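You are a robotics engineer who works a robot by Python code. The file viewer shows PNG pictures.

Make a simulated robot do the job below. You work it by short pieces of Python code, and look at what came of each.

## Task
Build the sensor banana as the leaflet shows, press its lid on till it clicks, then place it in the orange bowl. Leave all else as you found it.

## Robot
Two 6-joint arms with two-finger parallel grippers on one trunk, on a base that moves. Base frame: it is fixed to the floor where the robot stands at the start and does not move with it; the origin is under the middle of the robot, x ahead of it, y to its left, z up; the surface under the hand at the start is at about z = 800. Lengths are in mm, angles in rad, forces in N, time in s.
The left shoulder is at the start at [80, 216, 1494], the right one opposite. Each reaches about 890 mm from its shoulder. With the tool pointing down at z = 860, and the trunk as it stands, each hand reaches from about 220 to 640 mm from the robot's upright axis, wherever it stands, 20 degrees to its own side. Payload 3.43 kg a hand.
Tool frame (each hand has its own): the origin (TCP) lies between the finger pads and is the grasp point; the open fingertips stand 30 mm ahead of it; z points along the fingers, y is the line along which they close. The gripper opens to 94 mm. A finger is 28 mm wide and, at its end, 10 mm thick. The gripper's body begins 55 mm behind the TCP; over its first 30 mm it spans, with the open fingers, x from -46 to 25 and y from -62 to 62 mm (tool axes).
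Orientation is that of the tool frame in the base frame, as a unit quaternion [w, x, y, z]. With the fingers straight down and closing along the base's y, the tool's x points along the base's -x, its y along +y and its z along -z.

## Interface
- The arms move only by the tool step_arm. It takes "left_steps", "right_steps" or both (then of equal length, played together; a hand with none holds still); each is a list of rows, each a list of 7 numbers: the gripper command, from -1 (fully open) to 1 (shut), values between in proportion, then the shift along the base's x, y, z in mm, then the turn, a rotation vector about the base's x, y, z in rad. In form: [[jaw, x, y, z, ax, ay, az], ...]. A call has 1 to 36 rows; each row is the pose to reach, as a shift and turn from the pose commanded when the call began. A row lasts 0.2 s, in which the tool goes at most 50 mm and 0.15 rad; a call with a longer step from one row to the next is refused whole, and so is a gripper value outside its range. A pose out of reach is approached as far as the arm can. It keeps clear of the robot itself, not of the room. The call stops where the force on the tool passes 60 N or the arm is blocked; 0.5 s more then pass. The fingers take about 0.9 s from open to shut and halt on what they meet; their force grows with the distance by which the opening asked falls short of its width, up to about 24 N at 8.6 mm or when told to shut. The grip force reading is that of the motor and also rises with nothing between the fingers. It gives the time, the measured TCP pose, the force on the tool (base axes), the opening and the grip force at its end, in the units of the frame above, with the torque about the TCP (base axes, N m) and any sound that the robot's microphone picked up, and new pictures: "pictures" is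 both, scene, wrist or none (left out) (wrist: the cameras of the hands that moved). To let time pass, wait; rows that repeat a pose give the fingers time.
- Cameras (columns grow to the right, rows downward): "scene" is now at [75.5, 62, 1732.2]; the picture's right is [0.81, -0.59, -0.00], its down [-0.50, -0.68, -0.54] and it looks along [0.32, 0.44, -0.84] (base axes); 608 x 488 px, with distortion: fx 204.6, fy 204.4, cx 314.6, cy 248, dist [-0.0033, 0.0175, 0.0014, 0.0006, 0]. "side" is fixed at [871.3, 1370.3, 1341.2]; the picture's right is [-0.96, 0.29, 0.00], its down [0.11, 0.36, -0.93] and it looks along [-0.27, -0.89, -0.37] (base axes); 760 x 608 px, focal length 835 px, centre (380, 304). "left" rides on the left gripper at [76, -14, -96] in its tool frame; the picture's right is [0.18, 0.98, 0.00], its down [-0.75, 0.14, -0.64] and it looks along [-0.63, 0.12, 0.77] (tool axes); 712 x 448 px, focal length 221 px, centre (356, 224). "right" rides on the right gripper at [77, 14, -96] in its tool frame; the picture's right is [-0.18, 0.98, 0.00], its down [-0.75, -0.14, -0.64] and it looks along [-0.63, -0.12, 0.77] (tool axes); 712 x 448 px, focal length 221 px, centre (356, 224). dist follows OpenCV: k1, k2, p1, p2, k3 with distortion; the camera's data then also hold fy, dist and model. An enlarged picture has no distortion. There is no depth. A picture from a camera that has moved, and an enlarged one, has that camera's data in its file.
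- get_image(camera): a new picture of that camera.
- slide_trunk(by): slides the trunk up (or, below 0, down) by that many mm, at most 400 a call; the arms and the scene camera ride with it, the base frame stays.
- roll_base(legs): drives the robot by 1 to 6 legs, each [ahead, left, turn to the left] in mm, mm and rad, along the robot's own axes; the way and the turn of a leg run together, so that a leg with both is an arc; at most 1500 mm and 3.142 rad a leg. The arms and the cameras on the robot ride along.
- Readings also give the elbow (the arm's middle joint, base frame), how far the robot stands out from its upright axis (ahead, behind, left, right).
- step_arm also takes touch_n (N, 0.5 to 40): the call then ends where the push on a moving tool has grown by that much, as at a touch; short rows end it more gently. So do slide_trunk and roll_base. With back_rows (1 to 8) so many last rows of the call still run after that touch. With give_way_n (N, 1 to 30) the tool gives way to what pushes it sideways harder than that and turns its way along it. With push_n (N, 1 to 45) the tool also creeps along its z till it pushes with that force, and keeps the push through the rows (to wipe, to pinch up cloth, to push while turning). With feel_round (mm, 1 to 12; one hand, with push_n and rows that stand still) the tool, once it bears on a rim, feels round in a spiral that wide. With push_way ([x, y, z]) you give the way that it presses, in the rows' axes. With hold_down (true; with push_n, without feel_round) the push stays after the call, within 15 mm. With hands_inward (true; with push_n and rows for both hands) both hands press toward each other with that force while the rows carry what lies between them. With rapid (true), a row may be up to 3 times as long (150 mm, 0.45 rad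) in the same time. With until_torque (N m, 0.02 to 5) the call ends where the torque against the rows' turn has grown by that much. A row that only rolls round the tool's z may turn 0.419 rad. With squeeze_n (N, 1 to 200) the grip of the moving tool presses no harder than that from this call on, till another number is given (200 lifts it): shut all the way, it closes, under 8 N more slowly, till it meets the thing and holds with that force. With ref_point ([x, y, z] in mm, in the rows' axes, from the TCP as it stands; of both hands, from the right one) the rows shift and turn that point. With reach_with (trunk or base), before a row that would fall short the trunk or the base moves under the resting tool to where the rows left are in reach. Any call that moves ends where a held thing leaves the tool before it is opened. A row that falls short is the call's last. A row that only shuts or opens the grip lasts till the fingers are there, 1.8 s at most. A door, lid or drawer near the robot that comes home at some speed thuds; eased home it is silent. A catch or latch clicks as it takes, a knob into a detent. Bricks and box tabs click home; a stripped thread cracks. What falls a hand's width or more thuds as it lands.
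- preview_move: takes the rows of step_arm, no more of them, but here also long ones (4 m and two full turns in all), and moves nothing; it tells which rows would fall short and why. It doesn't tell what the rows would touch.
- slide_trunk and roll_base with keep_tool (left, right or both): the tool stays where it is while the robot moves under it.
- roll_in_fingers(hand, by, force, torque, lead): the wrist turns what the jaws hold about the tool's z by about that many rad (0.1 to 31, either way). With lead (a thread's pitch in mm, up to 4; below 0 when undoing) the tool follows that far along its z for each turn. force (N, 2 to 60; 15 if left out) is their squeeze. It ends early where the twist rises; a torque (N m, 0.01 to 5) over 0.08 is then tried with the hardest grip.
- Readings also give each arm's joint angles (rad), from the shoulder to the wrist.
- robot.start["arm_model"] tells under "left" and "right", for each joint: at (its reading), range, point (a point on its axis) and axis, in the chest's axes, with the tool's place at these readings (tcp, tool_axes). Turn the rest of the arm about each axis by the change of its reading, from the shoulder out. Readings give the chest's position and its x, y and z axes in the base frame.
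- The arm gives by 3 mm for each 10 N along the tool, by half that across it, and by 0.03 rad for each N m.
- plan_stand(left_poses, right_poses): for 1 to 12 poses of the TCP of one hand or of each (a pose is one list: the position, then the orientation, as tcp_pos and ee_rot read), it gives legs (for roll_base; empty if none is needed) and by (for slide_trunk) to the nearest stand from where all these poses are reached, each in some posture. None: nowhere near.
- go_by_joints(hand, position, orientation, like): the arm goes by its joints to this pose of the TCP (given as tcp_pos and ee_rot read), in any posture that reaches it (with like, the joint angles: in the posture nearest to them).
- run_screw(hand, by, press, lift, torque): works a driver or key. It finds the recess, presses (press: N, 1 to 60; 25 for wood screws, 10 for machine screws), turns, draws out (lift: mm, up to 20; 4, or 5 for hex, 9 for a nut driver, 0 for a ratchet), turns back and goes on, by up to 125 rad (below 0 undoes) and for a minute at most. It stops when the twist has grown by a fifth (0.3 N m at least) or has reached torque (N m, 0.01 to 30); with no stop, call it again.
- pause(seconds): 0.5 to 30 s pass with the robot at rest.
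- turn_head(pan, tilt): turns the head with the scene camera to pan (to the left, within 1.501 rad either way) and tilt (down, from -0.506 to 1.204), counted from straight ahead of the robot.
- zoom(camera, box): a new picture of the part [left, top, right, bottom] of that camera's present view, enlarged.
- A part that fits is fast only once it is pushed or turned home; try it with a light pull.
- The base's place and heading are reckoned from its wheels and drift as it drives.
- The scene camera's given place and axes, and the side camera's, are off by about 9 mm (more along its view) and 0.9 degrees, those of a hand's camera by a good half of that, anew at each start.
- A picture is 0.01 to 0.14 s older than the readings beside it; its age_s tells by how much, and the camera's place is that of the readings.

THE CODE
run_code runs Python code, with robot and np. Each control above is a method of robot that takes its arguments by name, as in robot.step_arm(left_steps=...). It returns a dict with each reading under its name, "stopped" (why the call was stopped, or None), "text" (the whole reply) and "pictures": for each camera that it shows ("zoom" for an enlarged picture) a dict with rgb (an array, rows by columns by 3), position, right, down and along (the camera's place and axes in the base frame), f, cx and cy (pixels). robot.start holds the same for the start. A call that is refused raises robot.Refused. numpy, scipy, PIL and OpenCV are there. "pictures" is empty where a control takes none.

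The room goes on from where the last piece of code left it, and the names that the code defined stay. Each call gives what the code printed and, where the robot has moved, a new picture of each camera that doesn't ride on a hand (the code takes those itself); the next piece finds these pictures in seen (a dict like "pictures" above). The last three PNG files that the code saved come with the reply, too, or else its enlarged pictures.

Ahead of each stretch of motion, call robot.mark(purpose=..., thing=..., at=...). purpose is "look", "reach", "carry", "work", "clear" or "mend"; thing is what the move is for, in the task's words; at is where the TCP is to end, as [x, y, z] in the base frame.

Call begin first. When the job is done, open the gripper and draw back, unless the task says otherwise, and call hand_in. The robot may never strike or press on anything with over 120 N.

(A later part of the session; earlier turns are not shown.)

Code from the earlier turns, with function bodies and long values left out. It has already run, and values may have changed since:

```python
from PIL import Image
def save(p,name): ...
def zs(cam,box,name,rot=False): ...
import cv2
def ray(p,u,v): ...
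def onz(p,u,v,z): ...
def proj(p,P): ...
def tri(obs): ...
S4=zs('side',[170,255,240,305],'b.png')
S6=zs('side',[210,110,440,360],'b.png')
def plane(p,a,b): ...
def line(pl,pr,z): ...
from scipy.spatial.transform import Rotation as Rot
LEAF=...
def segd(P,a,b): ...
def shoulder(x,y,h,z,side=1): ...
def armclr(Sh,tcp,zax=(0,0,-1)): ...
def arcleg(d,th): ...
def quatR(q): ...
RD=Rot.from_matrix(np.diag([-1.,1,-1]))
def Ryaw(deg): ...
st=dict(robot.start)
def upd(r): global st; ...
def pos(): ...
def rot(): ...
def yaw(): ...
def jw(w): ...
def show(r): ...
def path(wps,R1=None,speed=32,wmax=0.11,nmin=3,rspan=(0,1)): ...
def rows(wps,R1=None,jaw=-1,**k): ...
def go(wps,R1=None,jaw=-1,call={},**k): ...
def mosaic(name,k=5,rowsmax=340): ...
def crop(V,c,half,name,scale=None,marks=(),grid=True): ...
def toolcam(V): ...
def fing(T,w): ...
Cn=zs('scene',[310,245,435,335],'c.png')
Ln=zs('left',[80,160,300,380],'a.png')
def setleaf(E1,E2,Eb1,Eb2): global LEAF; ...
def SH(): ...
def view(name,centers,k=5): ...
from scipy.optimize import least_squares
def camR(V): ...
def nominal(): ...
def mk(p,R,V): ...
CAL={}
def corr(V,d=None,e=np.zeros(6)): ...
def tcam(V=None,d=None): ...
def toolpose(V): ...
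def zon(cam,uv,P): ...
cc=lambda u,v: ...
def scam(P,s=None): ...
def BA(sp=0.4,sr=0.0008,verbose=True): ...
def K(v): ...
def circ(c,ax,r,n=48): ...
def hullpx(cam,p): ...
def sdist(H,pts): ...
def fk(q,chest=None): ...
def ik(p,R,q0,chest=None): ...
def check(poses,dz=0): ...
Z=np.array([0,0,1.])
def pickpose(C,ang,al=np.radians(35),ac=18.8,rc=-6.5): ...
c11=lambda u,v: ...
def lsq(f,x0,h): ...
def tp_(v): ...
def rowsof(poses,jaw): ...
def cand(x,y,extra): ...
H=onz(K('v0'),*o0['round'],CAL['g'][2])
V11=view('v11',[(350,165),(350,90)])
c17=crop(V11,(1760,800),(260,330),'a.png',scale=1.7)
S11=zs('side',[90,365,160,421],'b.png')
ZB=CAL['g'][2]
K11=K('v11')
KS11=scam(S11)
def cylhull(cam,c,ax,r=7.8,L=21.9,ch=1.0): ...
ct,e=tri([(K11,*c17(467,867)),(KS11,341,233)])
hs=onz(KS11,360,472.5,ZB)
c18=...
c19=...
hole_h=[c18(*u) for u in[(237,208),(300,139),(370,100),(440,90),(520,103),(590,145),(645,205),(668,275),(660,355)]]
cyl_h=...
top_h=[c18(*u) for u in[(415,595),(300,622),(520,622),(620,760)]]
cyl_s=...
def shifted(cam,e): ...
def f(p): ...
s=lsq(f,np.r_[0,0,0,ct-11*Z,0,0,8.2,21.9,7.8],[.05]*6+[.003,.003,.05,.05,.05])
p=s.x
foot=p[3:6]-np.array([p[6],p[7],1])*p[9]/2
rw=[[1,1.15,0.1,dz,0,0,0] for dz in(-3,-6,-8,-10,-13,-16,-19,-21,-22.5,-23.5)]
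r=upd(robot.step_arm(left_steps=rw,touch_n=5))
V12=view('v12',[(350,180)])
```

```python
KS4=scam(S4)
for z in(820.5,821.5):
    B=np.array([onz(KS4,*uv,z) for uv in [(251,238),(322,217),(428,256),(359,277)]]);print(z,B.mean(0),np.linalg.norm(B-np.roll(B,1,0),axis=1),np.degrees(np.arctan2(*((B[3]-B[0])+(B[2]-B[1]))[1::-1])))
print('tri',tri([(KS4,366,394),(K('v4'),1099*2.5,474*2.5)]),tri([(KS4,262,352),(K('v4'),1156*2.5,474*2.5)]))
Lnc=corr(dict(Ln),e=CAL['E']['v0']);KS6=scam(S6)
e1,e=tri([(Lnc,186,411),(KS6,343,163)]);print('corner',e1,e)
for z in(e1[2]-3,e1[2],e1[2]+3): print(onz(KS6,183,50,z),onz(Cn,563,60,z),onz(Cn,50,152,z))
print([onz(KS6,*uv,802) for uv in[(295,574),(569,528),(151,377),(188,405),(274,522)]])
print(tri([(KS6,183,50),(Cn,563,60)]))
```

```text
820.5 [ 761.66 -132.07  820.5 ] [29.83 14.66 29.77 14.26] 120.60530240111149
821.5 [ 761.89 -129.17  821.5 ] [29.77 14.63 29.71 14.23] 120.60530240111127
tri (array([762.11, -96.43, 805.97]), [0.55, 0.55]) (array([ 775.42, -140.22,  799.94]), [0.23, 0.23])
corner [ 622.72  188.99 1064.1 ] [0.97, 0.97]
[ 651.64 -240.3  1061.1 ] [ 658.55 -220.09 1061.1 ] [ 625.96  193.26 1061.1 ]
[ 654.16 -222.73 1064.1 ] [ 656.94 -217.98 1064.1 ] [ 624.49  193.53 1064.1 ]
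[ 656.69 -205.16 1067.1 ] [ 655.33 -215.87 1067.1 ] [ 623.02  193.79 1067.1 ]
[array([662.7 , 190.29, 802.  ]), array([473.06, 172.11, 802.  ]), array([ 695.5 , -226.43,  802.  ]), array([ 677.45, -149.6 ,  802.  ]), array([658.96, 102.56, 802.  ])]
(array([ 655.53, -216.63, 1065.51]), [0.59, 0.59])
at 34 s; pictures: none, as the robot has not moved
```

```python
setleaf((623,189,1064.5),(655.5,-220,1064.5),(473,174,800),(508,-238,800))
BL=np.array([762,-127,843.])
print(SH(),st['robot x, y, heading'])
for dx,dy,dh in[(0,0,0),(0,-30,0),(0,-50,0),(0,-65,0),(10,-60,0),(15,-65,0),(0,0,-14),(10,0,-14),(20,-10,-14)]:
    Sh=shoulder(208.3+dx,287.6+dy,-1.057+np.radians(dh),0)
    out=[]
    for L in(675,680):
        hd=np.hypot(*(Sh[:2]-BL[:2]));Sh[2]=min(1508,1048+np.sqrt(L**2-hd**2));out.append((round(Sh[2]),*np.round(armclr(Sh,BL)+np.array([0,3]))))
    print(dx,dy,dh,Sh[:2],np.array(out).ravel(),'red',np.round(armclr(Sh,(805,353,843))),'base',np.round(armclr(Sh,(910,285,851))))
zs('side',[400,200,760,488],'a.png')
print(onz(K('v0'),0,66*2.5,800.4),onz(K('v0'),262*2.5,460*2.5,800.4),onz(K('v0'),133*2.5,262*2.5,800.4))
zs('scene',[290,300,420,400],'b.png')
```

```text
[ 434.41  324.29 1434.99] [210.0, 286.5, -1.057]
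0 0 0 [435.15 324.11] [1429.  675.    7. 1438.  680.   17.] red [538. 108.] base [611.  77.]
0 -30 0 [435.15 294.11] [1462.  675.   13. 1470.  680.   23.] red [564.  91.] base [630.  67.]
0 -50 0 [435.15 274.11] [1481.  675.   17. 1489.  680.   25.] red [581.  81.] base [643.  68.]
0 -65 0 [435.15 259.11] [1495.  675.   19. 1502.  680.   27.] red [593.  75.] base [652.  72.]
10 -60 0 [445.15 264.11] [1498.  675.   21. 1505.  680.   29.] red [589.  77.] base [647.  71.]
15 -65 0 [450.15 259.11] [1505.  675.   23. 1508.  677.   26.] red [589.  74.] base [645.  69.]
0 0 -14 [437.24 268.14] [1488.  675.   18. 1496.  680.   26.] red [586.  79.] base [646.  69.]
10 0 -14 [447.24 268.14] [1496.  675.   21. 1503.  680.   29.] red [585.  78.] base [644.  70.]
20 -10 -14 [457.24 258.14] [1508.  673.   22. 1508.  673.   22.] red [584.  72.] base [640.  66.]
[383.17 332.66 800.4 ] [388.85  37.31 800.4 ] [387.05 227.2  800.4 ]
at 34 s; pictures: a.png, b.png
```

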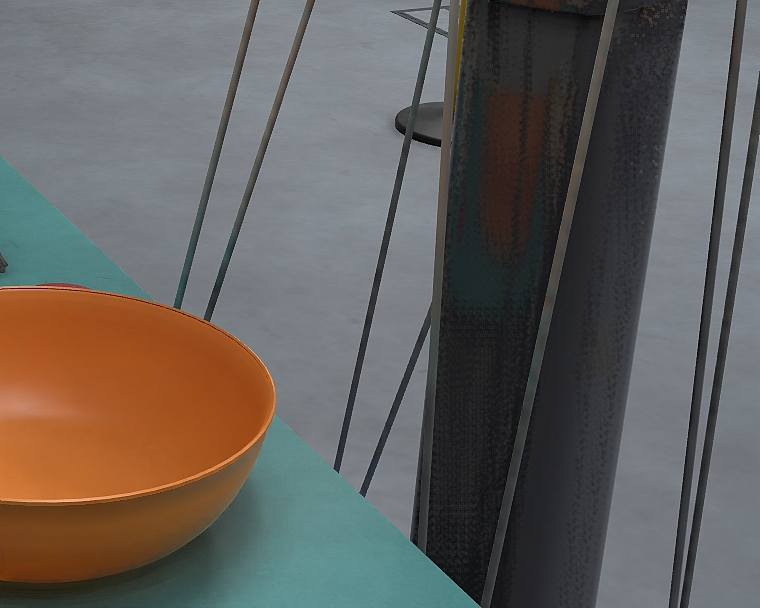

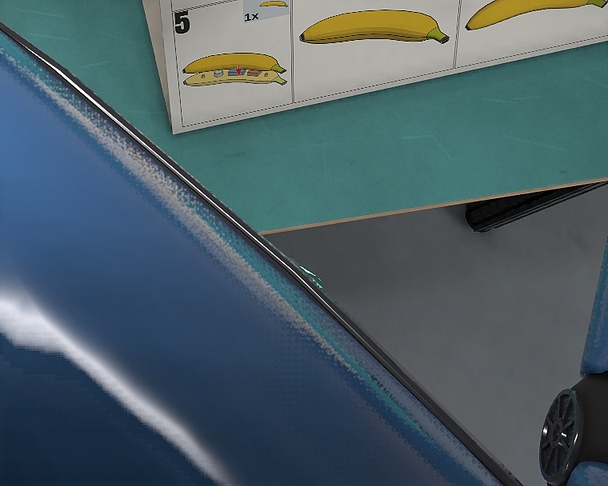

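```python
def bluepose(c,ang=30.6,roll=9,pitch=1.5,tipz=813.0):
    s_=np.array([np.cos(np.radians(ang)),np.sin(np.radians(ang)),0]);l_=np.cross(Z,s_)
    R=Rot.from_rotvec(-np.radians(pitch)*s_)*Rot.from_rotvec(np.radians(roll)*l_)*Ryaw(ang-90)
    return np.r_[c[:2],tipz]-R.apply([0,0,30]),R
Pb,Rb=bluepose(BL);print(Pb,Rb.apply([0,0,-205]))
Phov=Pb+Rb.apply([0,0,-40])+[4,-6,0]
wps=[(913,354,892),(925,200,935),(850,-40,925),Phov]
P,RV=path(wps,Rb,speed=40,rspan=(0.1,0.9))
poses=[(p,Rot.from_rotvec(r)*rot()) for p,r in zip(P,RV)]
check(poses+[(Phov+(Pb-Phov)*t,Rb) for t in(.33,.66,1)])
```

```text
[ 765.64 -123.94  842.62] [ 24.91  20.89 202.41]
[913. 356. 874.] q [ 1.12  0.35  1.24 -0.   -1.59 -1.64] err 0.0 L 597 leaf 110 tips 843.6 body 928 cam [899. 431. 970.] W [ 912.  355. 1079.]
[913. 354. 893.] q [ 1.12  0.35  1.31 -0.   -1.65 -1.63] err 0.0 L 586 leaf 110 tips 862.7 body 947 cam [899. 430. 989.] W [ 912.  353. 1098.]
[914. 343. 905.] q [ 1.09  0.35  1.34 -0.   -1.69 -1.6 ] err 0.0 L 580 leaf 106 tips 875.0 body 960 cam [ 899.  419. 1001.] W [ 914.  343. 1110.]
[917. 317. 917.] q [ 1.04  0.37  1.35  0.   -1.73 -1.51] err 0.0 L 577 leaf 98 tips 886.5 body 971 cam [ 900.  392. 1013.] W [ 919.  318. 1122.]
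[921. 278. 927.] q [ 0.97  0.39  1.35  0.01 -1.76 -1.39] err 0.0 L 579 leaf 85 tips 896.1 body 980 cam [ 902.  353. 1022.] W [ 925.  280. 1132.]
[924. 233. 933.] q [ 0.88  0.43  1.31  0.02 -1.77 -1.26] err 0.0 L 585 leaf 72 tips 902.4 body 986 cam [ 903.  308. 1029.] W [ 931.  236. 1138.]
[925. 193. 935.] q [ 0.81  0.47  1.26  0.03 -1.76 -1.14] err 0.0 L 594 leaf 62 tips 903.9 body 987 cam [ 902.  267. 1030.] W [ 934.  197. 1140.]
[921. 154. 935.] q [ 0.74  0.49  1.21  0.05 -1.75 -1.03] err 0.0 L 602 leaf 54 tips 903.2 body 985 cam [ 896.  228. 1030.] W [ 933.  161. 1139.]
[913. 114. 934.] q [ 0.67  0.52  1.17  0.06 -1.73 -0.91] err 0.0 L 609 leaf 46 tips 902.1 body 983 cam [ 886.  188. 1029.] W [ 926.  123. 1138.]
[900.  74. 932.] q [ 0.59  0.54  1.12  0.08 -1.71 -0.79] err 0.0 L 615 leaf 42 tips 900.4 body 981 cam [ 871.  147. 1027.] W [ 916.   85. 1137.]
[886.  36. 931.] q [ 0.52  0.56  1.08  0.1  -1.69 -0.67] err 0.0 L 622 leaf 41 tips 898.4 body 978 cam [ 855.  108. 1026.] W [ 904.   48. 1134.]
[870.   1. 928.] q [ 0.46  0.59  1.03  0.11 -1.66 -0.57] err 0.0 L 629 leaf 44 tips 895.9 body 975 cam [ 837.   72. 1023.] W [ 890.   15. 1132.]
[855. -30. 926.] q [ 0.4   0.61  0.98  0.13 -1.63 -0.47] err 0.0 L 635 leaf 46 tips 893.2 body 972 cam [ 820.   40. 1021.] W [ 877.  -14. 1129.]
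[840. -57. 922.] q [ 0.35  0.63  0.93  0.14 -1.59 -0.38] err 0.0 L 642 leaf 46 tips 888.7 body 967 cam [ 803.   12. 1017.] W [ 863.  -39. 1124.]
[822. -80. 912.] q [ 0.31  0.65  0.87  0.15 -1.54 -0.31] err 0.0 L 648 leaf 42 tips 879.3 body 957 cam [ 784.  -11. 1007.] W [ 846.  -60. 1115.]
[804. -99. 901.] q [ 0.26  0.66  0.82  0.16 -1.49 -0.26] err 0.0 L 654 leaf 35 tips 868.1 body 945 cam [765. -31. 996.] W [ 829.  -78. 1104.]
[ 788. -114.  891.] q [ 0.22  0.67  0.76  0.16 -1.44 -0.23] err 0.0 L 659 leaf 28 tips 857.5 body 935 cam [749. -46. 986.] W [ 813.  -93. 1093.]
[ 775. -126.  882.] q [ 0.19  0.68  0.71  0.16 -1.39 -0.2 ] err 0.0 L 664 leaf 24 tips 849.0 body 926 cam [736. -58. 977.] W [ 799. -105. 1085.]
[ 772. -125.  869.] q [ 0.19  0.7   0.64  0.16 -1.34 -0.21] err 0.0 L 669 leaf 22 tips 836.0 body 913 cam [733. -57. 964.] W [ 797. -104. 1071.]
[ 769. -125.  856.] q [ 0.18  0.71  0.56  0.17 -1.28 -0.21] err 0.0 L 674 leaf 21 tips 822.9 body 900 cam [730. -56. 951.] W [ 794. -104. 1058.]
[ 766. -124.  843.] q [ 0.18  0.75  0.45  0.17 -1.2  -0.22] err 0.0 L 679 leaf 24 tips 809.5 body 887 cam [727. -56. 938.] W [ 791. -103. 1045.]
at 34 s; pictures: none, as the robot has not moved
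```

```python
Phov=Pb+Rb.apply([0,0,-42])+[9,-13,0]
wps=[(913,354,892),(935,200,935),(865,-50,925),Phov]
rw=rows(wps,Rb,jaw=jw(44),speed=40,rspan=(0.1,0.9));pv=robot.preview_move(left_steps=rw)['text'];print(pv)
check([(Phov+(Pb-Phov)*t,Rb) for t in(0,.33,.66,1)])
if 'every row' in pv:
    robot.mark(purpose='clear',thing='metal cylinder',at=[913,354,892])
    r=upd(robot.step_arm(left_steps=[[jw(30),0,0,0,0,0,0]]));show(r)
    robot.mark(purpose='reach',thing='blue block',at=[float(v) for v in Pb])
    go(wps,Rb,jaw=jw(44),speed=40,rspan=(0.1,0.9))
    print(st['left_joint angles'],st['left_elbow'])
    V13=view('v13',[(350,150)])
    Image.fromarray(V13['rgb']).resize((1424,896)).save('a.png')
    Sy=zs('side',[150,100,400,300],'b.png')
    Sb2=zs('side',[95,360,165,416],'c.png')
```

```text
every row is in reach
[ 780. -133.  884.] q [ 0.19  0.73  0.62  0.16 -1.36 -0.21] err 0.0 L 670 leaf 35 tips 851.0 body 928 cam [741. -64. 979.] W [ 805. -112. 1086.]
[ 775. -130.  870.] q [ 0.19  0.73  0.58  0.16 -1.32 -0.21] err 0.0 L 673 leaf 30 tips 837.3 body 914 cam [736. -62. 965.] W [ 800. -109. 1073.]
[ 770. -127.  857.] q [ 0.18  0.74  0.53  0.17 -1.27 -0.22] err 0.0 L 676 leaf 26 tips 823.6 body 901 cam [731. -59. 952.] W [ 795. -106. 1059.]
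[ 766. -124.  843.] q [ 0.18  0.75  0.45  0.17 -1.2  -0.22] err 0.0 L 679 leaf 24 tips 809.5 body 887 cam [727. -56. 938.] W [ 791. -103. 1045.]
t 34.6 stopped None pos [913.1, 356.1, 851.6] rv [  0.25   0.13 -90.32] F [0.3, -0.3, -0.6] T [0.02, 0.01, -0.02] w 30.0 0.1 chest [208.0, 287.4, 1434.8]
  > left joints allow a turn about the tool's z of: [1.222, -4.538]
t 39.0 stopped None pos [779.7, -133.2, 883.4] rv [ -9.     3.   -59.28] F [-0.4, -0.3, -0.9] T [0.01, 0.0, 0.0] w 43.8 0.1 chest [208.0, 287.4, 1434.8]
  > left joints allow a turn about the tool's z of: [2.793, -3.142]
[0.185, 0.716, 0.0, 0.653, 0.159, -1.368, -0.199] [605.3, 122.4, 1189.6]
at 39 s; pictures: scene, side, a.png, b.png, c.png
```

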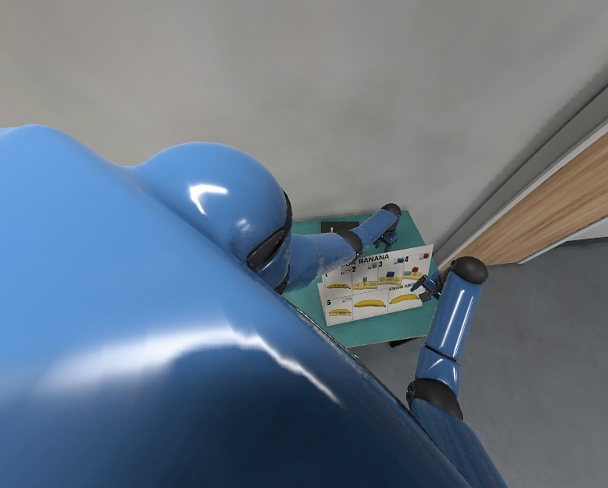

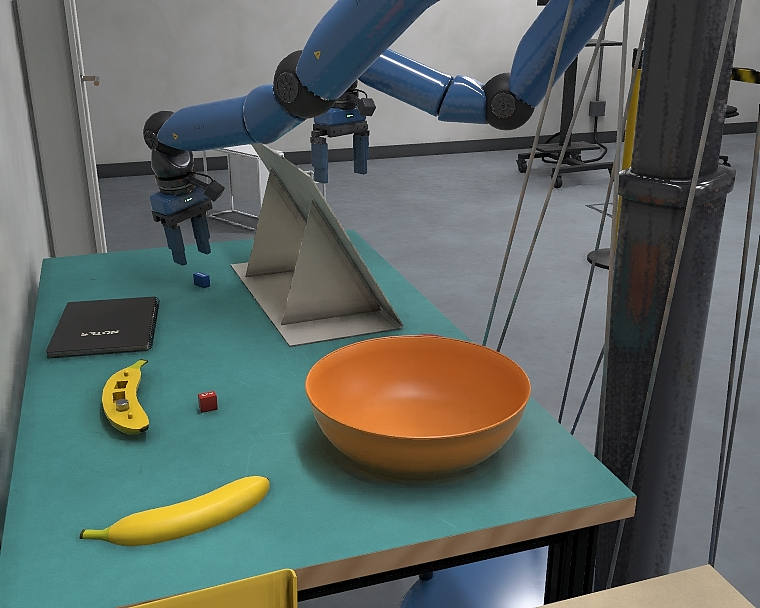

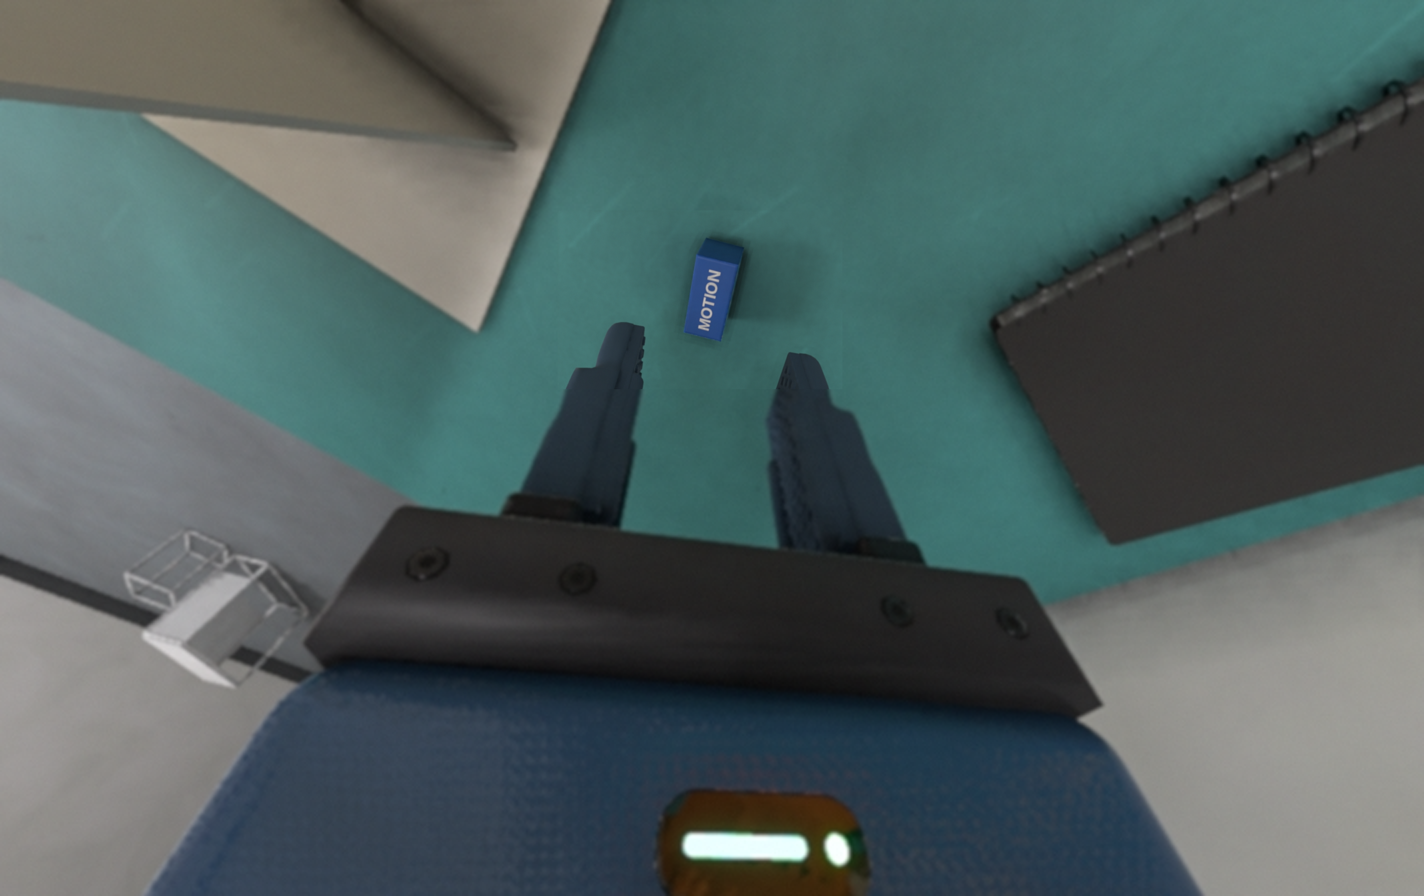

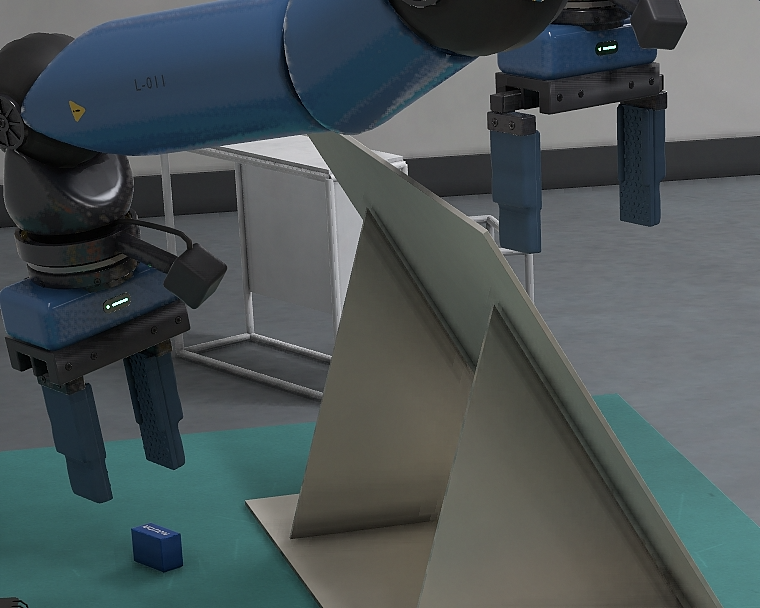

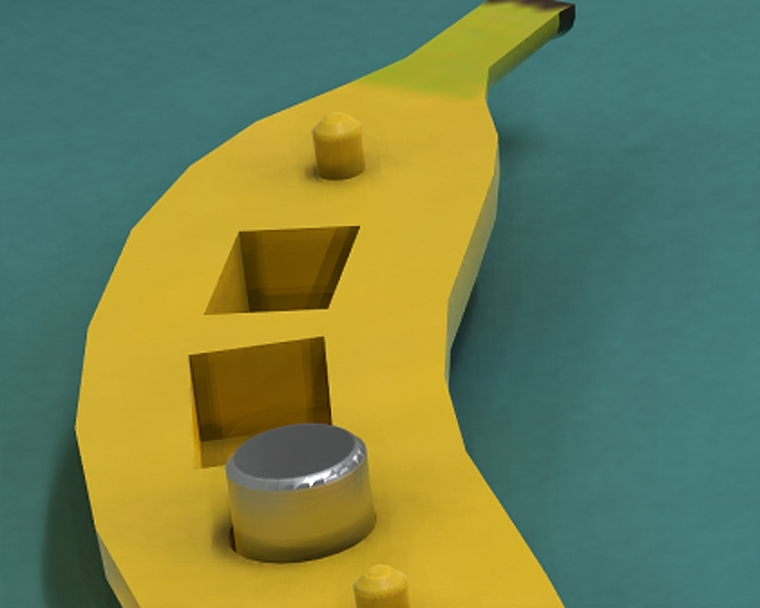

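```python
c20=crop(V13,(1785,725),(130,160),'a.png',scale=3.2)
P_,R_,J=fk(st['left_joint angles']);print(P_,pos(),J[3],st['left_elbow'],'clear',min(segd(LEAF,J[5],J[4]),segd(LEAF,J[3],J[4]))-41)
```

```text
a.png origin 1655 565 scale 3.2
[ 777.66 -132.32  883.36] [ 779.7 -133.2  883.4] [ 606.01  120.92 1185.87] [605.3, 122.4, 1189.6] clear 30.814851592167358
at 39 s; pictures: a.png
```

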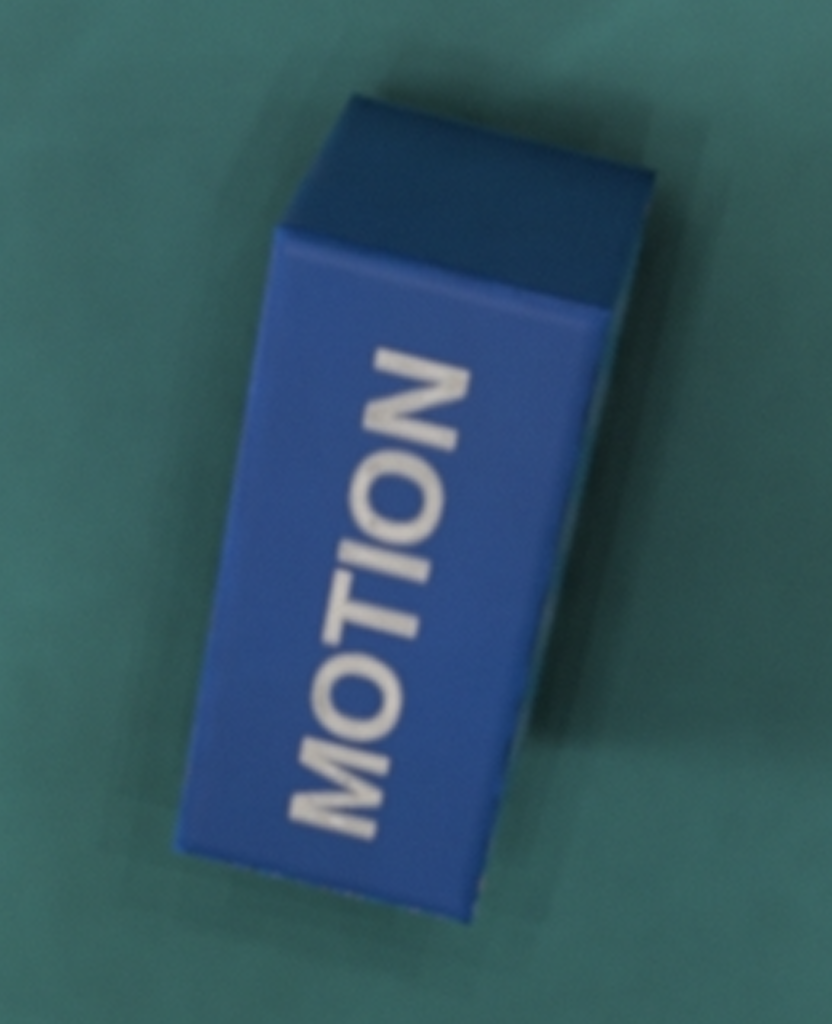

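```python
K13=K('v13');hb=[c20(*u) for u in[(277,226),(611,307),(472,925),(173,851)]];sb=[(428,256),(359,277),(251,238),(322,217)]
B=np.array([tri([(K13,*h),(KS4,*s_)])[0] for h,s_ in zip(hb,sb)]);print(B,[tri([(K13,*h),(KS4,*s_)])[1] for h,s_ in zip(hb,sb)])
zt=B[:,2].mean();B=np.array([onz(K13,*h,zt) for h in hb]);print(B.mean(0),np.linalg.norm(B-np.roll(B,1,0),axis=1))
ang=np.degrees(np.arctan2(*((B[0]-B[3])+(B[1]-B[2]))[1::-1]))-90;print(ang,zon(K13,c20(355,94),B[0]),zon(K13,c20(656,172),B[1]))
tp,tR=toolpose(V13);print(tp,pos())
Pb,Rb=bluepose(B.mean(0),ang,9,1.2,zt-8.6);off=(pos()-tp)
check([(pos()+(Pb+off-pos())*t,Rb) for t in(0,.33,.66,1)])
print(robot.preview_move(left_steps=rows([Pb+off],Rb,jw(36),speed=12))['text'])
```

```text
[[ 749.04 -121.28  821.19]
 [ 761.54 -113.43  821.54]
 [ 776.82 -139.1   821.64]
 [ 764.06 -146.98  821.34]] [[0.99, 0.99], [1.15, 1.15], [1.13, 1.13], [1.07, 1.07]]
[ 763.96 -130.46  821.43] [29.96 14.83 30.04 15.01]
30.445737992652397 (np.float64(801.0183141369082), np.float64(0.08877609435984592)) (np.float64(801.8429247755929), np.float64(0.043806026245305905))
[ 779.76 -133.27  883.75] [ 779.7 -133.2  883.4]
[ 780. -133.  883.] q [ 0.19  0.74  0.6   0.16 -1.36 -0.21] err 0.0 L 671 leaf 37 tips 850.4 body 927 cam [741. -65. 979.] W [ 805. -113. 1086.]
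[ 776. -131.  870.] q [ 0.18  0.75  0.54  0.16 -1.3  -0.21] err 0.0 L 675 leaf 34 tips 836.7 body 914 cam [737. -63. 965.] W [ 801. -111. 1072.]
[ 772. -129.  856.] q [ 0.18  0.77  0.46  0.17 -1.24 -0.22] err 0.0 L 679 leaf 33 tips 823.1 body 900 cam [733. -62. 952.] W [ 797. -110. 1059.]
[ 768. -127.  842.] q [ 0.18  0.83  0.28  0.18 -1.12 -0.24] err 0.0 L 684 leaf 39 tips 809.1 body 886 cam [729. -60. 937.] W [ 793. -108. 1045.]
every row is in reach
at 39 s; pictures: scene, side
```

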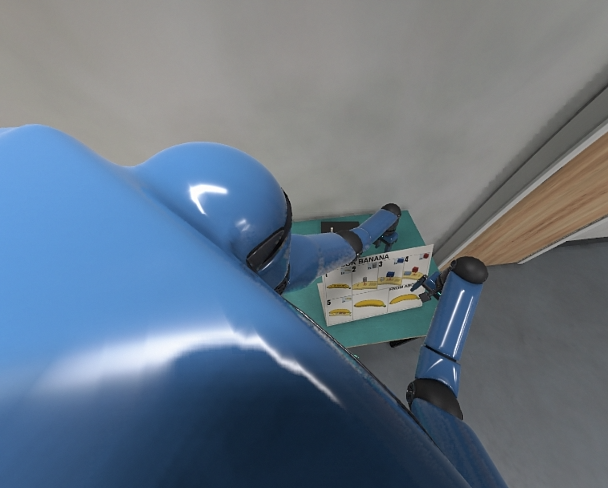

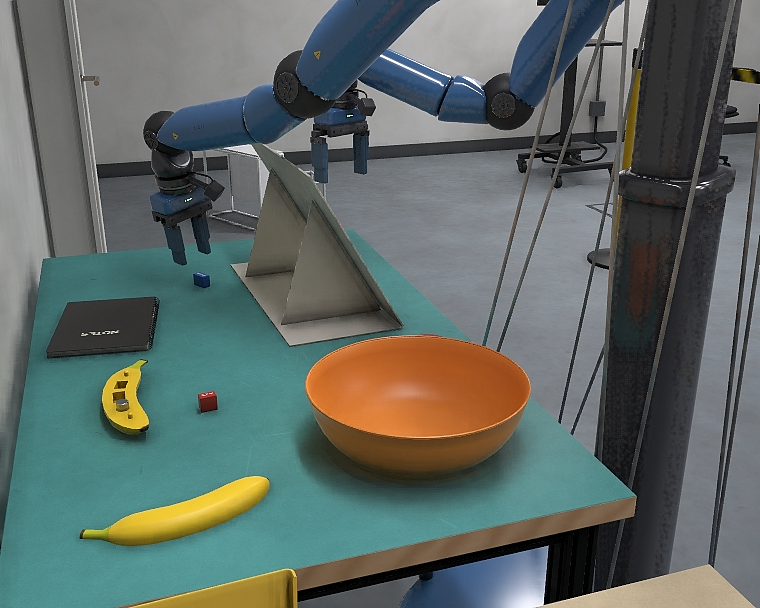

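```python
Pb,Rb=bluepose(B.mean(0),ang,8.3,1.6,zt-8.2)
check([(pos()+(Pb+off-pos())*t,Rb) for t in(.5,1)])
r=go([Pb+off],Rb,jaw=jw(36),speed=14)
P_,R_,J=fk(st['left_joint angles']);print(st['left_joint angles'],'clear',min(segd(LEAF,J[5],J[4]),segd(LEAF,J[3],J[4]))-41)
V14=view('v14',[(350,185)])
c21=crop(V14,(1760,930),(260,220),'a.png',scale=2.2,marks=[proj(K('v14'),B)])
tp,tR=toolpose(V14);print(tR.inv().apply(B-tp))
Sy=zs('side',[165,240,245,304],'b.png')
```

```text
[ 773. -130.  863.] q [ 0.18  0.74  0.54  0.15 -1.28 -0.21] err 0.0 L 675 leaf 29 tips 830.0 body 908 cam [734. -63. 958.] W [ 796. -110. 1066.]
[ 767. -127.  843.] q [ 0.17  0.78  0.39  0.16 -1.17 -0.22] err 0.0 L 681 leaf 29 tips 809.6 body 887 cam [727. -60. 937.] W [ 790. -108. 1045.]
t 40.2 stopped None pos [766.9, -127.6, 842.6] rv [ -8.28   3.24 -59.29] F [0.0, 0.0, 0.1] T [-0.01, 0.0, 0.02] w 35.9 0.1 chest [207.9, 287.2, 1434.9]
  > left joints allow a turn about the tool's z of: [2.793, -3.142]
[0.173, 0.773, 0.0, 0.405, 0.162, -1.183, -0.216] clear 27.338574362316635
a.png origin 1500 710 scale 2.2
[[ 13.17  -8.06  23.74]
 [ 13.25   6.61  21.55]
 [-16.79   6.62  22.16]
 [-16.78  -8.22  24.38]]
at 40 s; pictures: scene, side, a.png, b.png
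```

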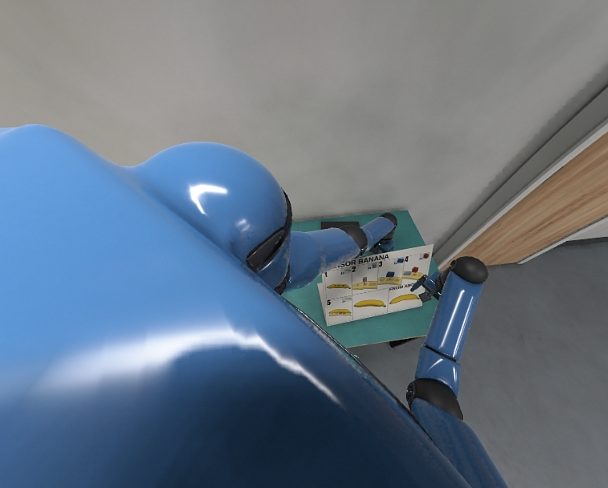

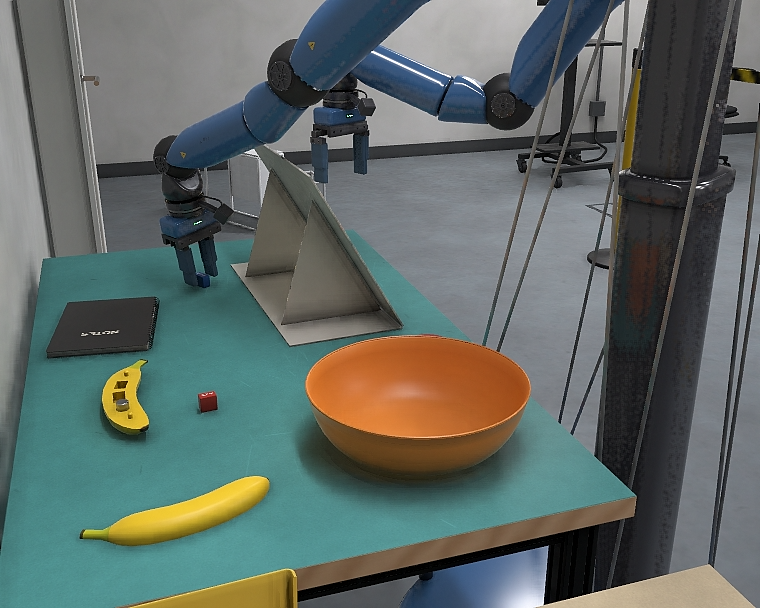

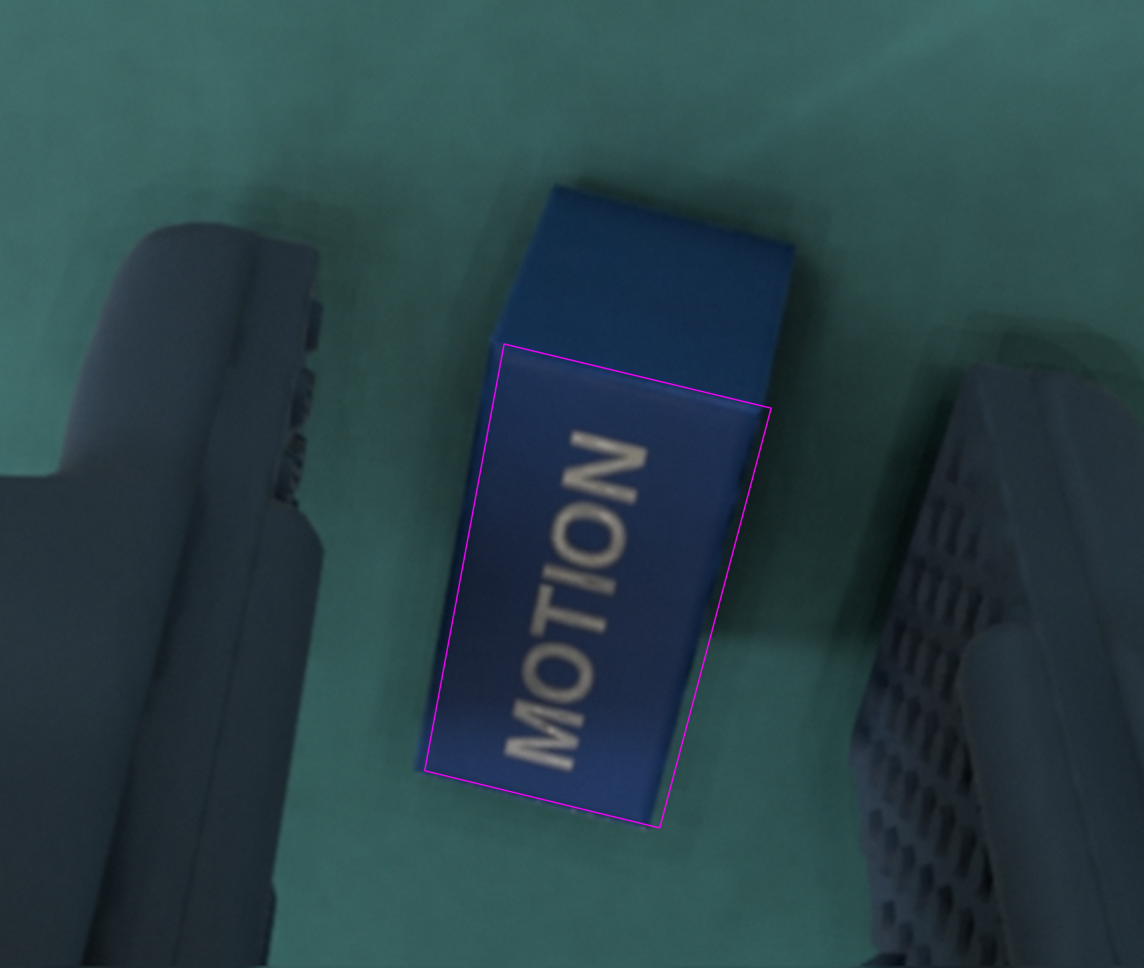

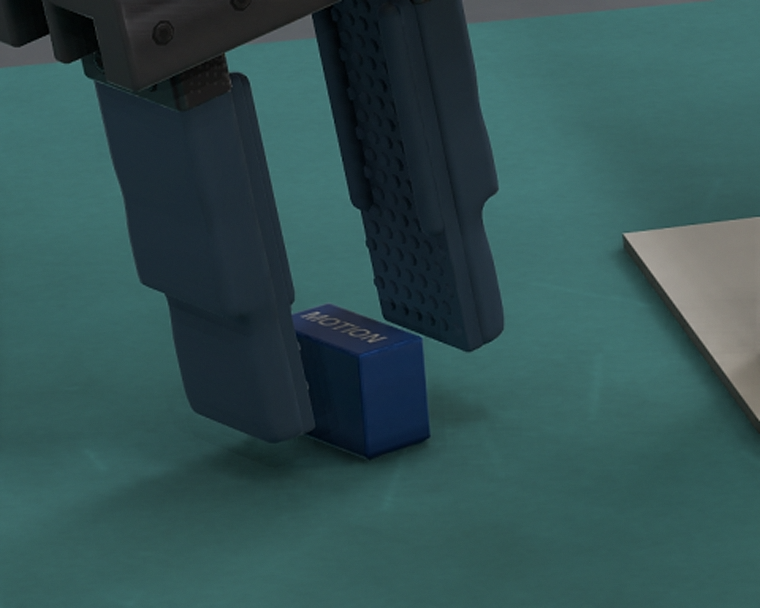

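```python
d=tR.apply([0,-0.9,0])+[0,0,-0.9];row=[*map(float,d),0,0,0]
r=upd(robot.step_arm(left_steps=[[jw(26)]+row,[1]+row],squeeze_n=18));show(r)
V15=view('v15',[(350,185)])
c22=crop(V15,(1760,930),(260,220),'a.png',scale=2.2)
Sy=zs('side',[165,240,245,304],'b.png')
```

```text
t 41.6 stopped None pos [765.8, -128.0, 842.0] rv [ -8.28   3.24 -59.29] F [0.6, -0.8, 0.9] T [0.03, 0.0, 0.01] w 14.3 15.1 chest [207.9, 287.3, 1434.8]
  > left joints allow a turn about the tool's z of: [2.793, -3.142]
a.png origin 1500 710 scale 2.2
at 42 s; pictures: scene, side, a.png, b.png
```

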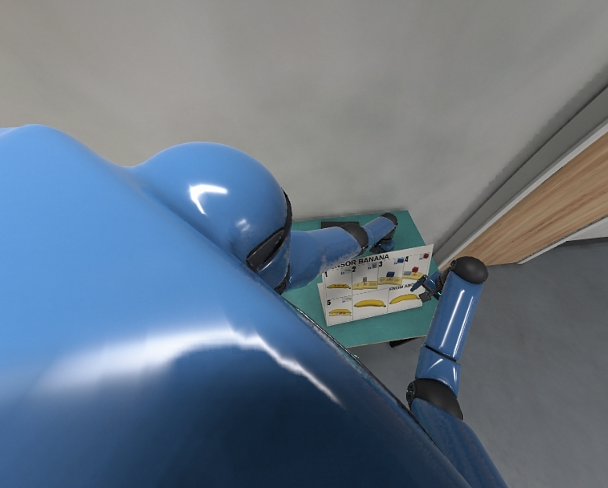

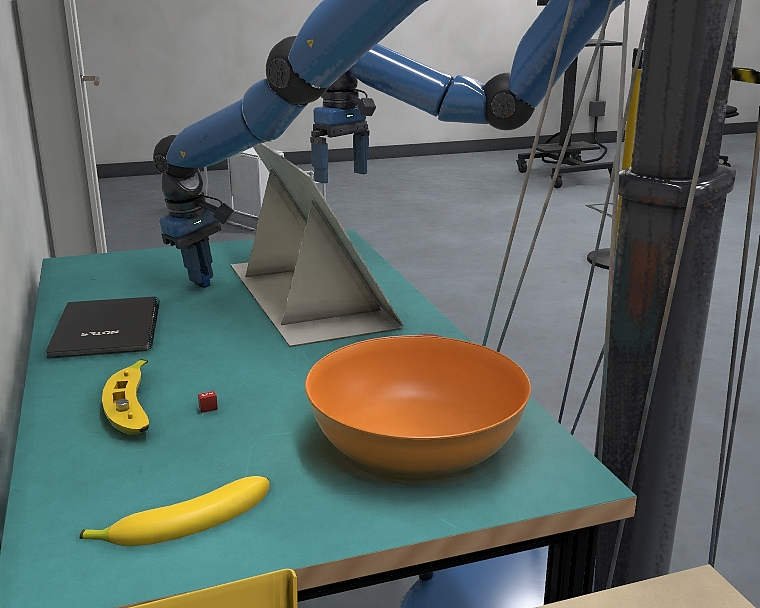

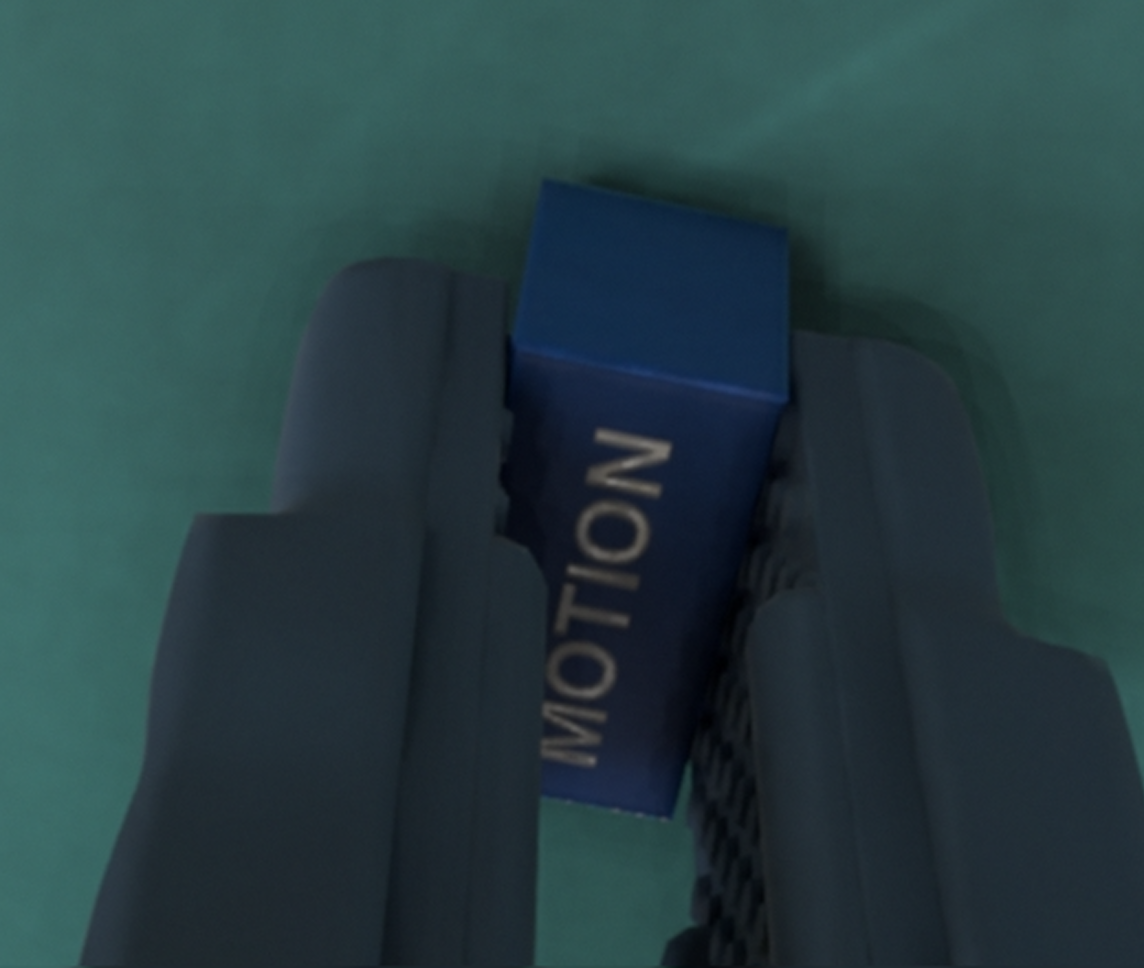

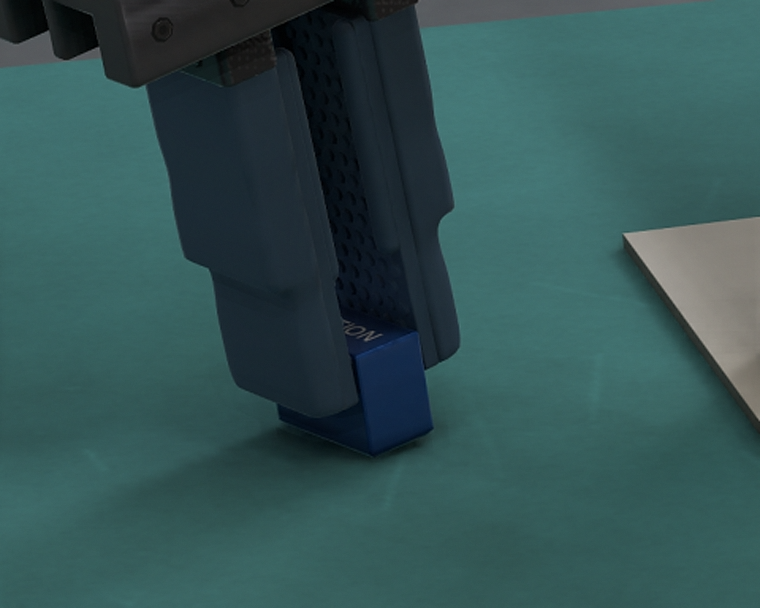

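```python
def boxpts(c,R,dims,sg): return c+R.apply(np.array(sg)*np.array(dims)/2)
SG=[(1,-1,-1),(1,1,-1),(-1,1,-1),(1,-1,1),(1,1,1)]
T_=tcam();BD=(30.0,14.9,20.6)
def fitbox(obs,dims,SG,pitch0=0,sp=0.01):
    f=lambda p:np.r_[(proj(T_,boxpts(p[:3],Rot.from_rotvec(p[3:6]),dims,SG))-np.array(obs)).ravel()/0.8,p[1]/0.3,p[3]/0.01,(p[4]-pitch0)/sp,p[5]/0.01]
    s=least_squares(f,[0,0,32,0,0,0]);print('in tool',s.x[:3],np.degrees(s.x[3:]),'res',s.fun);return s.x[:3],Rot.from_rotvec(s.x[3:])
up=toolpose(V15)[1].inv().apply(-Z);p0_=np.arctan2(up[0],up[2]);print(np.degrees(p0_))
cb,Rb_=fitbox([c22(*u) for u in[(512,344),(789,400),(672,820),(544,179),(788,229)]],BD,SG,p0_)
KSb=scam(Sb2);X=CAL['X']
for k,uv in dict(b3=(325,337),b4=(189,355),r1=(204,314),r2=(329,308),r3=(360,226),r4=(239,232)).items(): print(k,onz(KSb,*uv,ZB)-X[k])
pc=np.mean([X[k] for k in('b1','b2','b3','b4')],0)+[0.3,0.5,0];pa=np.degrees(np.arctan2(*(X['b1']+X['b2']-X['b3']-X['b4'])[1::-1]));print(pc,pa)
Rt=Ryaw(pa-180)*Rb_.inv();Pt=pc+Z*(10.3+11)-Rt.apply(cb);print(Pt,(Rt*RD.inv()).as_rotvec(degrees=True))
wps=[Phov+[2,-3,0],(865,-50,925),(935,170,925),(920,290,898),Pt]
P,RV=path(wps,Rt,speed=36,rspan=(0.15,0.92));check([(p,Rot.from_rotvec(r)*rot()) for p,r in zip(P,RV)])
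print(robot.preview_move(left_steps=rows(wps,Rt,1,speed=36,rspan=(0.15,0.92)))['text'])
```

```text
1.1745844582100375
in tool [-0.61  0.29 32.12] [-2.61  1.25  0.29] res [ 2.1   0.58 -0.28 -0.22  0.    0.76 -1.07 -0.71 -1.32 -0.49  0.98 -4.55  0.13  0.5 ]
b3 [0.18 0.61 0.02]
b4 [0.29 0.32 0.01]
r1 [ 0.34  0.16 -0.03]
r2 [ 0.18  0.22 -0.05]
r3 [0.28 0.52 0.02]
r4 [0.23 0.64 0.03]
[916.59 321.02 819.67] 90.86534800698935
[917.73 322.35 873.05] [ -3.03   1.04 -88.83]
[ 771. -133.  860.] q [ 0.17  0.77  0.48  0.16 -1.25 -0.2 ] err 0.0 L 678 leaf 32 tips 826.7 body 904 cam [731. -66. 955.] W [ 794. -114. 1062.]
[ 778. -135.  878.] q [ 0.18  0.75  0.56  0.15 -1.32 -0.2 ] err 0.0 L 674 leaf 37 tips 845.2 body 923 cam [738. -68. 973.] W [ 801. -116. 1081.]
[ 789. -134.  891.] q [ 0.2   0.76  0.59  0.15 -1.36 -0.21] err 0.0 L 672 leaf 45 tips 858.4 body 936 cam [749. -67. 987.] W [ 813. -115. 1094.]
[ 806. -122.  904.] q [ 0.23  0.75  0.65  0.15 -1.42 -0.24] err 0.0 L 668 leaf 52 tips 870.9 body 949 cam [767. -54. 999.] W [ 830. -103. 1107.]
[ 828. -100.  915.] q [ 0.28  0.74  0.72  0.14 -1.48 -0.31] err 0.0 L 663 leaf 60 tips 882.1 body 960 cam [ 791.  -31. 1010.] W [ 851.  -82. 1118.]
[851. -72. 923.] q [ 0.34  0.72  0.78  0.13 -1.53 -0.4 ] err 0.0 L 657 leaf 66 tips 890.1 body 968 cam [ 815.   -2. 1018.] W [ 873.  -55. 1126.]
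[868. -44. 925.] q [ 0.4   0.69  0.83  0.12 -1.56 -0.49] err 0.0 L 652 leaf 67 tips 892.4 body 971 cam [ 834.   27. 1020.] W [ 889.  -29. 1128.]
[883. -15. 925.] q [ 0.45  0.67  0.87  0.11 -1.59 -0.58] err 0.0 L 648 leaf 65 tips 892.5 body 972 cam [ 851.   57. 1020.] W [ 903.   -1. 1129.]
[898.  17. 925.] q [ 0.51  0.65  0.92  0.1  -1.61 -0.68] err 0.0 L 643 leaf 63 tips 892.6 body 972 cam [ 868.   90. 1020.] W [ 917.   30. 1129.]
[911.  51. 925.] q [ 0.57  0.62  0.96  0.09 -1.63 -0.78] err 0.0 L 638 leaf 60 tips 892.8 body 973 cam [ 884.  125. 1020.] W [ 929.   63. 1129.]
[922.  87. 925.] q [ 0.63  0.6   1.    0.08 -1.65 -0.88] err 0.0 L 632 leaf 60 tips 892.9 body 973 cam [ 897.  161. 1020.] W [ 939.   97. 1129.]
[930. 122. 925.] q [ 0.7   0.57  1.05  0.07 -1.68 -0.99] err 0.0 L 626 leaf 62 tips 893.0 body 974 cam [ 908.  198. 1020.] W [ 946.  131. 1129.]
[935. 156. 925.] q [ 0.75  0.54  1.1   0.06 -1.7  -1.09] err 0.0 L 619 leaf 65 tips 893.2 body 974 cam [ 914.  232. 1020.] W [ 949.  164. 1129.]
[934. 188. 924.] q [ 0.81  0.51  1.15  0.05 -1.72 -1.18] err 0.0 L 611 leaf 68 tips 892.5 body 974 cam [ 916.  265. 1019.] W [ 948.  195. 1129.]
[931. 219. 920.] q [ 0.86  0.47  1.2   0.04 -1.72 -1.27] err 0.0 L 604 leaf 73 tips 888.1 body 970 cam [ 914.  296. 1014.] W [ 943.  226. 1124.]
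[926. 248. 913.] q [ 0.92  0.44  1.23  0.04 -1.72 -1.36] err 0.0 L 598 leaf 78 tips 881.2 body 963 cam [ 912.  326. 1007.] W [ 937.  254. 1117.]
[922. 273. 904.] q [ 0.96  0.41  1.25  0.03 -1.7  -1.44] err 0.0 L 596 leaf 85 tips 873.2 body 956 cam [910. 351. 999.] W [ 932.  278. 1109.]
[920. 294. 896.] q [ 1.    0.4   1.24  0.03 -1.68 -1.5 ] err 0.0 L 597 leaf 92 tips 865.0 body 948 cam [908. 372. 991.] W [ 929.  298. 1101.]
[918. 310. 885.] q [ 1.04  0.4   1.21  0.02 -1.65 -1.53] err 0.0 L 602 leaf 97 tips 853.4 body 936 cam [907. 388. 979.] W [ 928.  315. 1089.]
[918. 322. 873.] q [ 1.06  0.4   1.17  0.02 -1.61 -1.56] err 0.0 L 608 leaf 102 tips 841.9 body 925 cam [907. 400. 968.] W [ 927.  327. 1078.]
every row is in reach
at 42 s; pictures: scene, side
```

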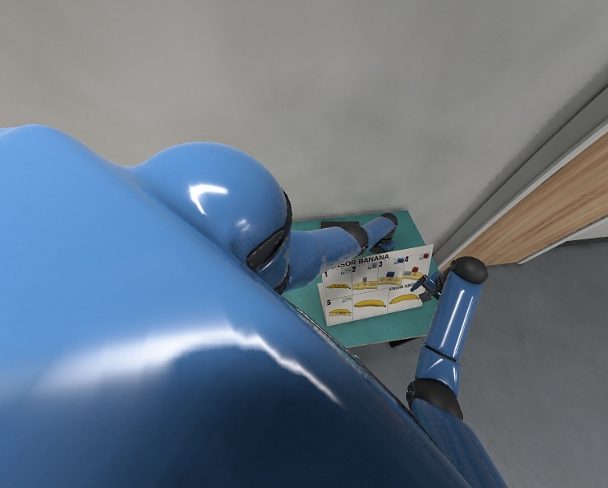

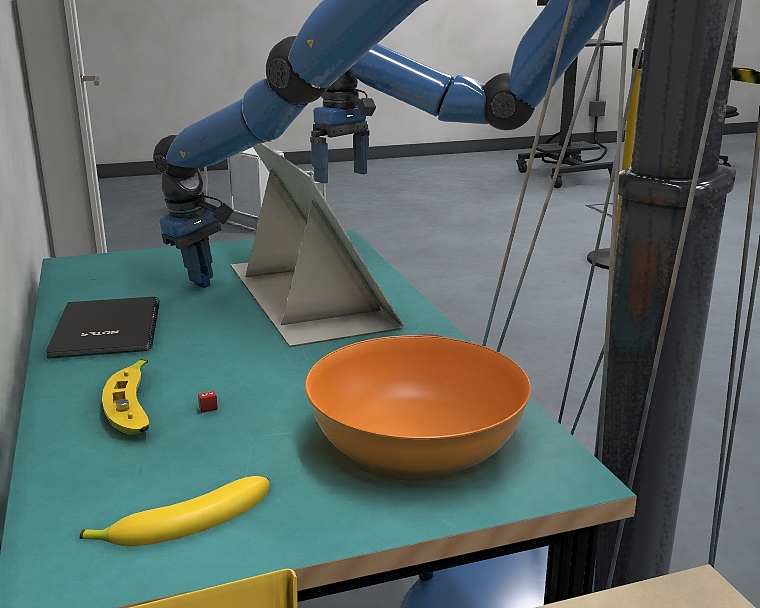

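```python
Rb0=Rot.from_rotvec([0,np.radians(1.2),0]);cb0=np.array([-0.6,0,32.1])
Rt=Ryaw(pa-180)*Rb0.inv();Pt=pc+Z*(10.3+11)-Rt.apply(cb0);wps[-1]=Pt
robot.mark(purpose='carry',thing='blue block',at=[float(Pt[0]),float(Pt[1]),850])
go(wps,Rt,jaw=1,speed=36,rspan=(0.15,0.92))
V16=view('v16',[(350,175),(350,100)])
c23=crop(V16,(1760,850),(230,280),'a.png',scale=2.0)
S16=zs('side',[90,360,160,416],'b.png')
```

```text
t 46.1 stopped None pos [914.4, 322.0, 872.3] rv [ -1.27  -0.89 -89.51] F [0.1, 0.0, -0.3] T [-0.01, -0.01, -0.04] w 14.3 15.4 chest [207.9, 287.3, 1434.8]
  > left joints allow a turn about the tool's z of: [1.396, -4.538]
a.png origin 1530 570 scale 2.0
at 46 s; pictures: scene, side, a.png, b.png
```

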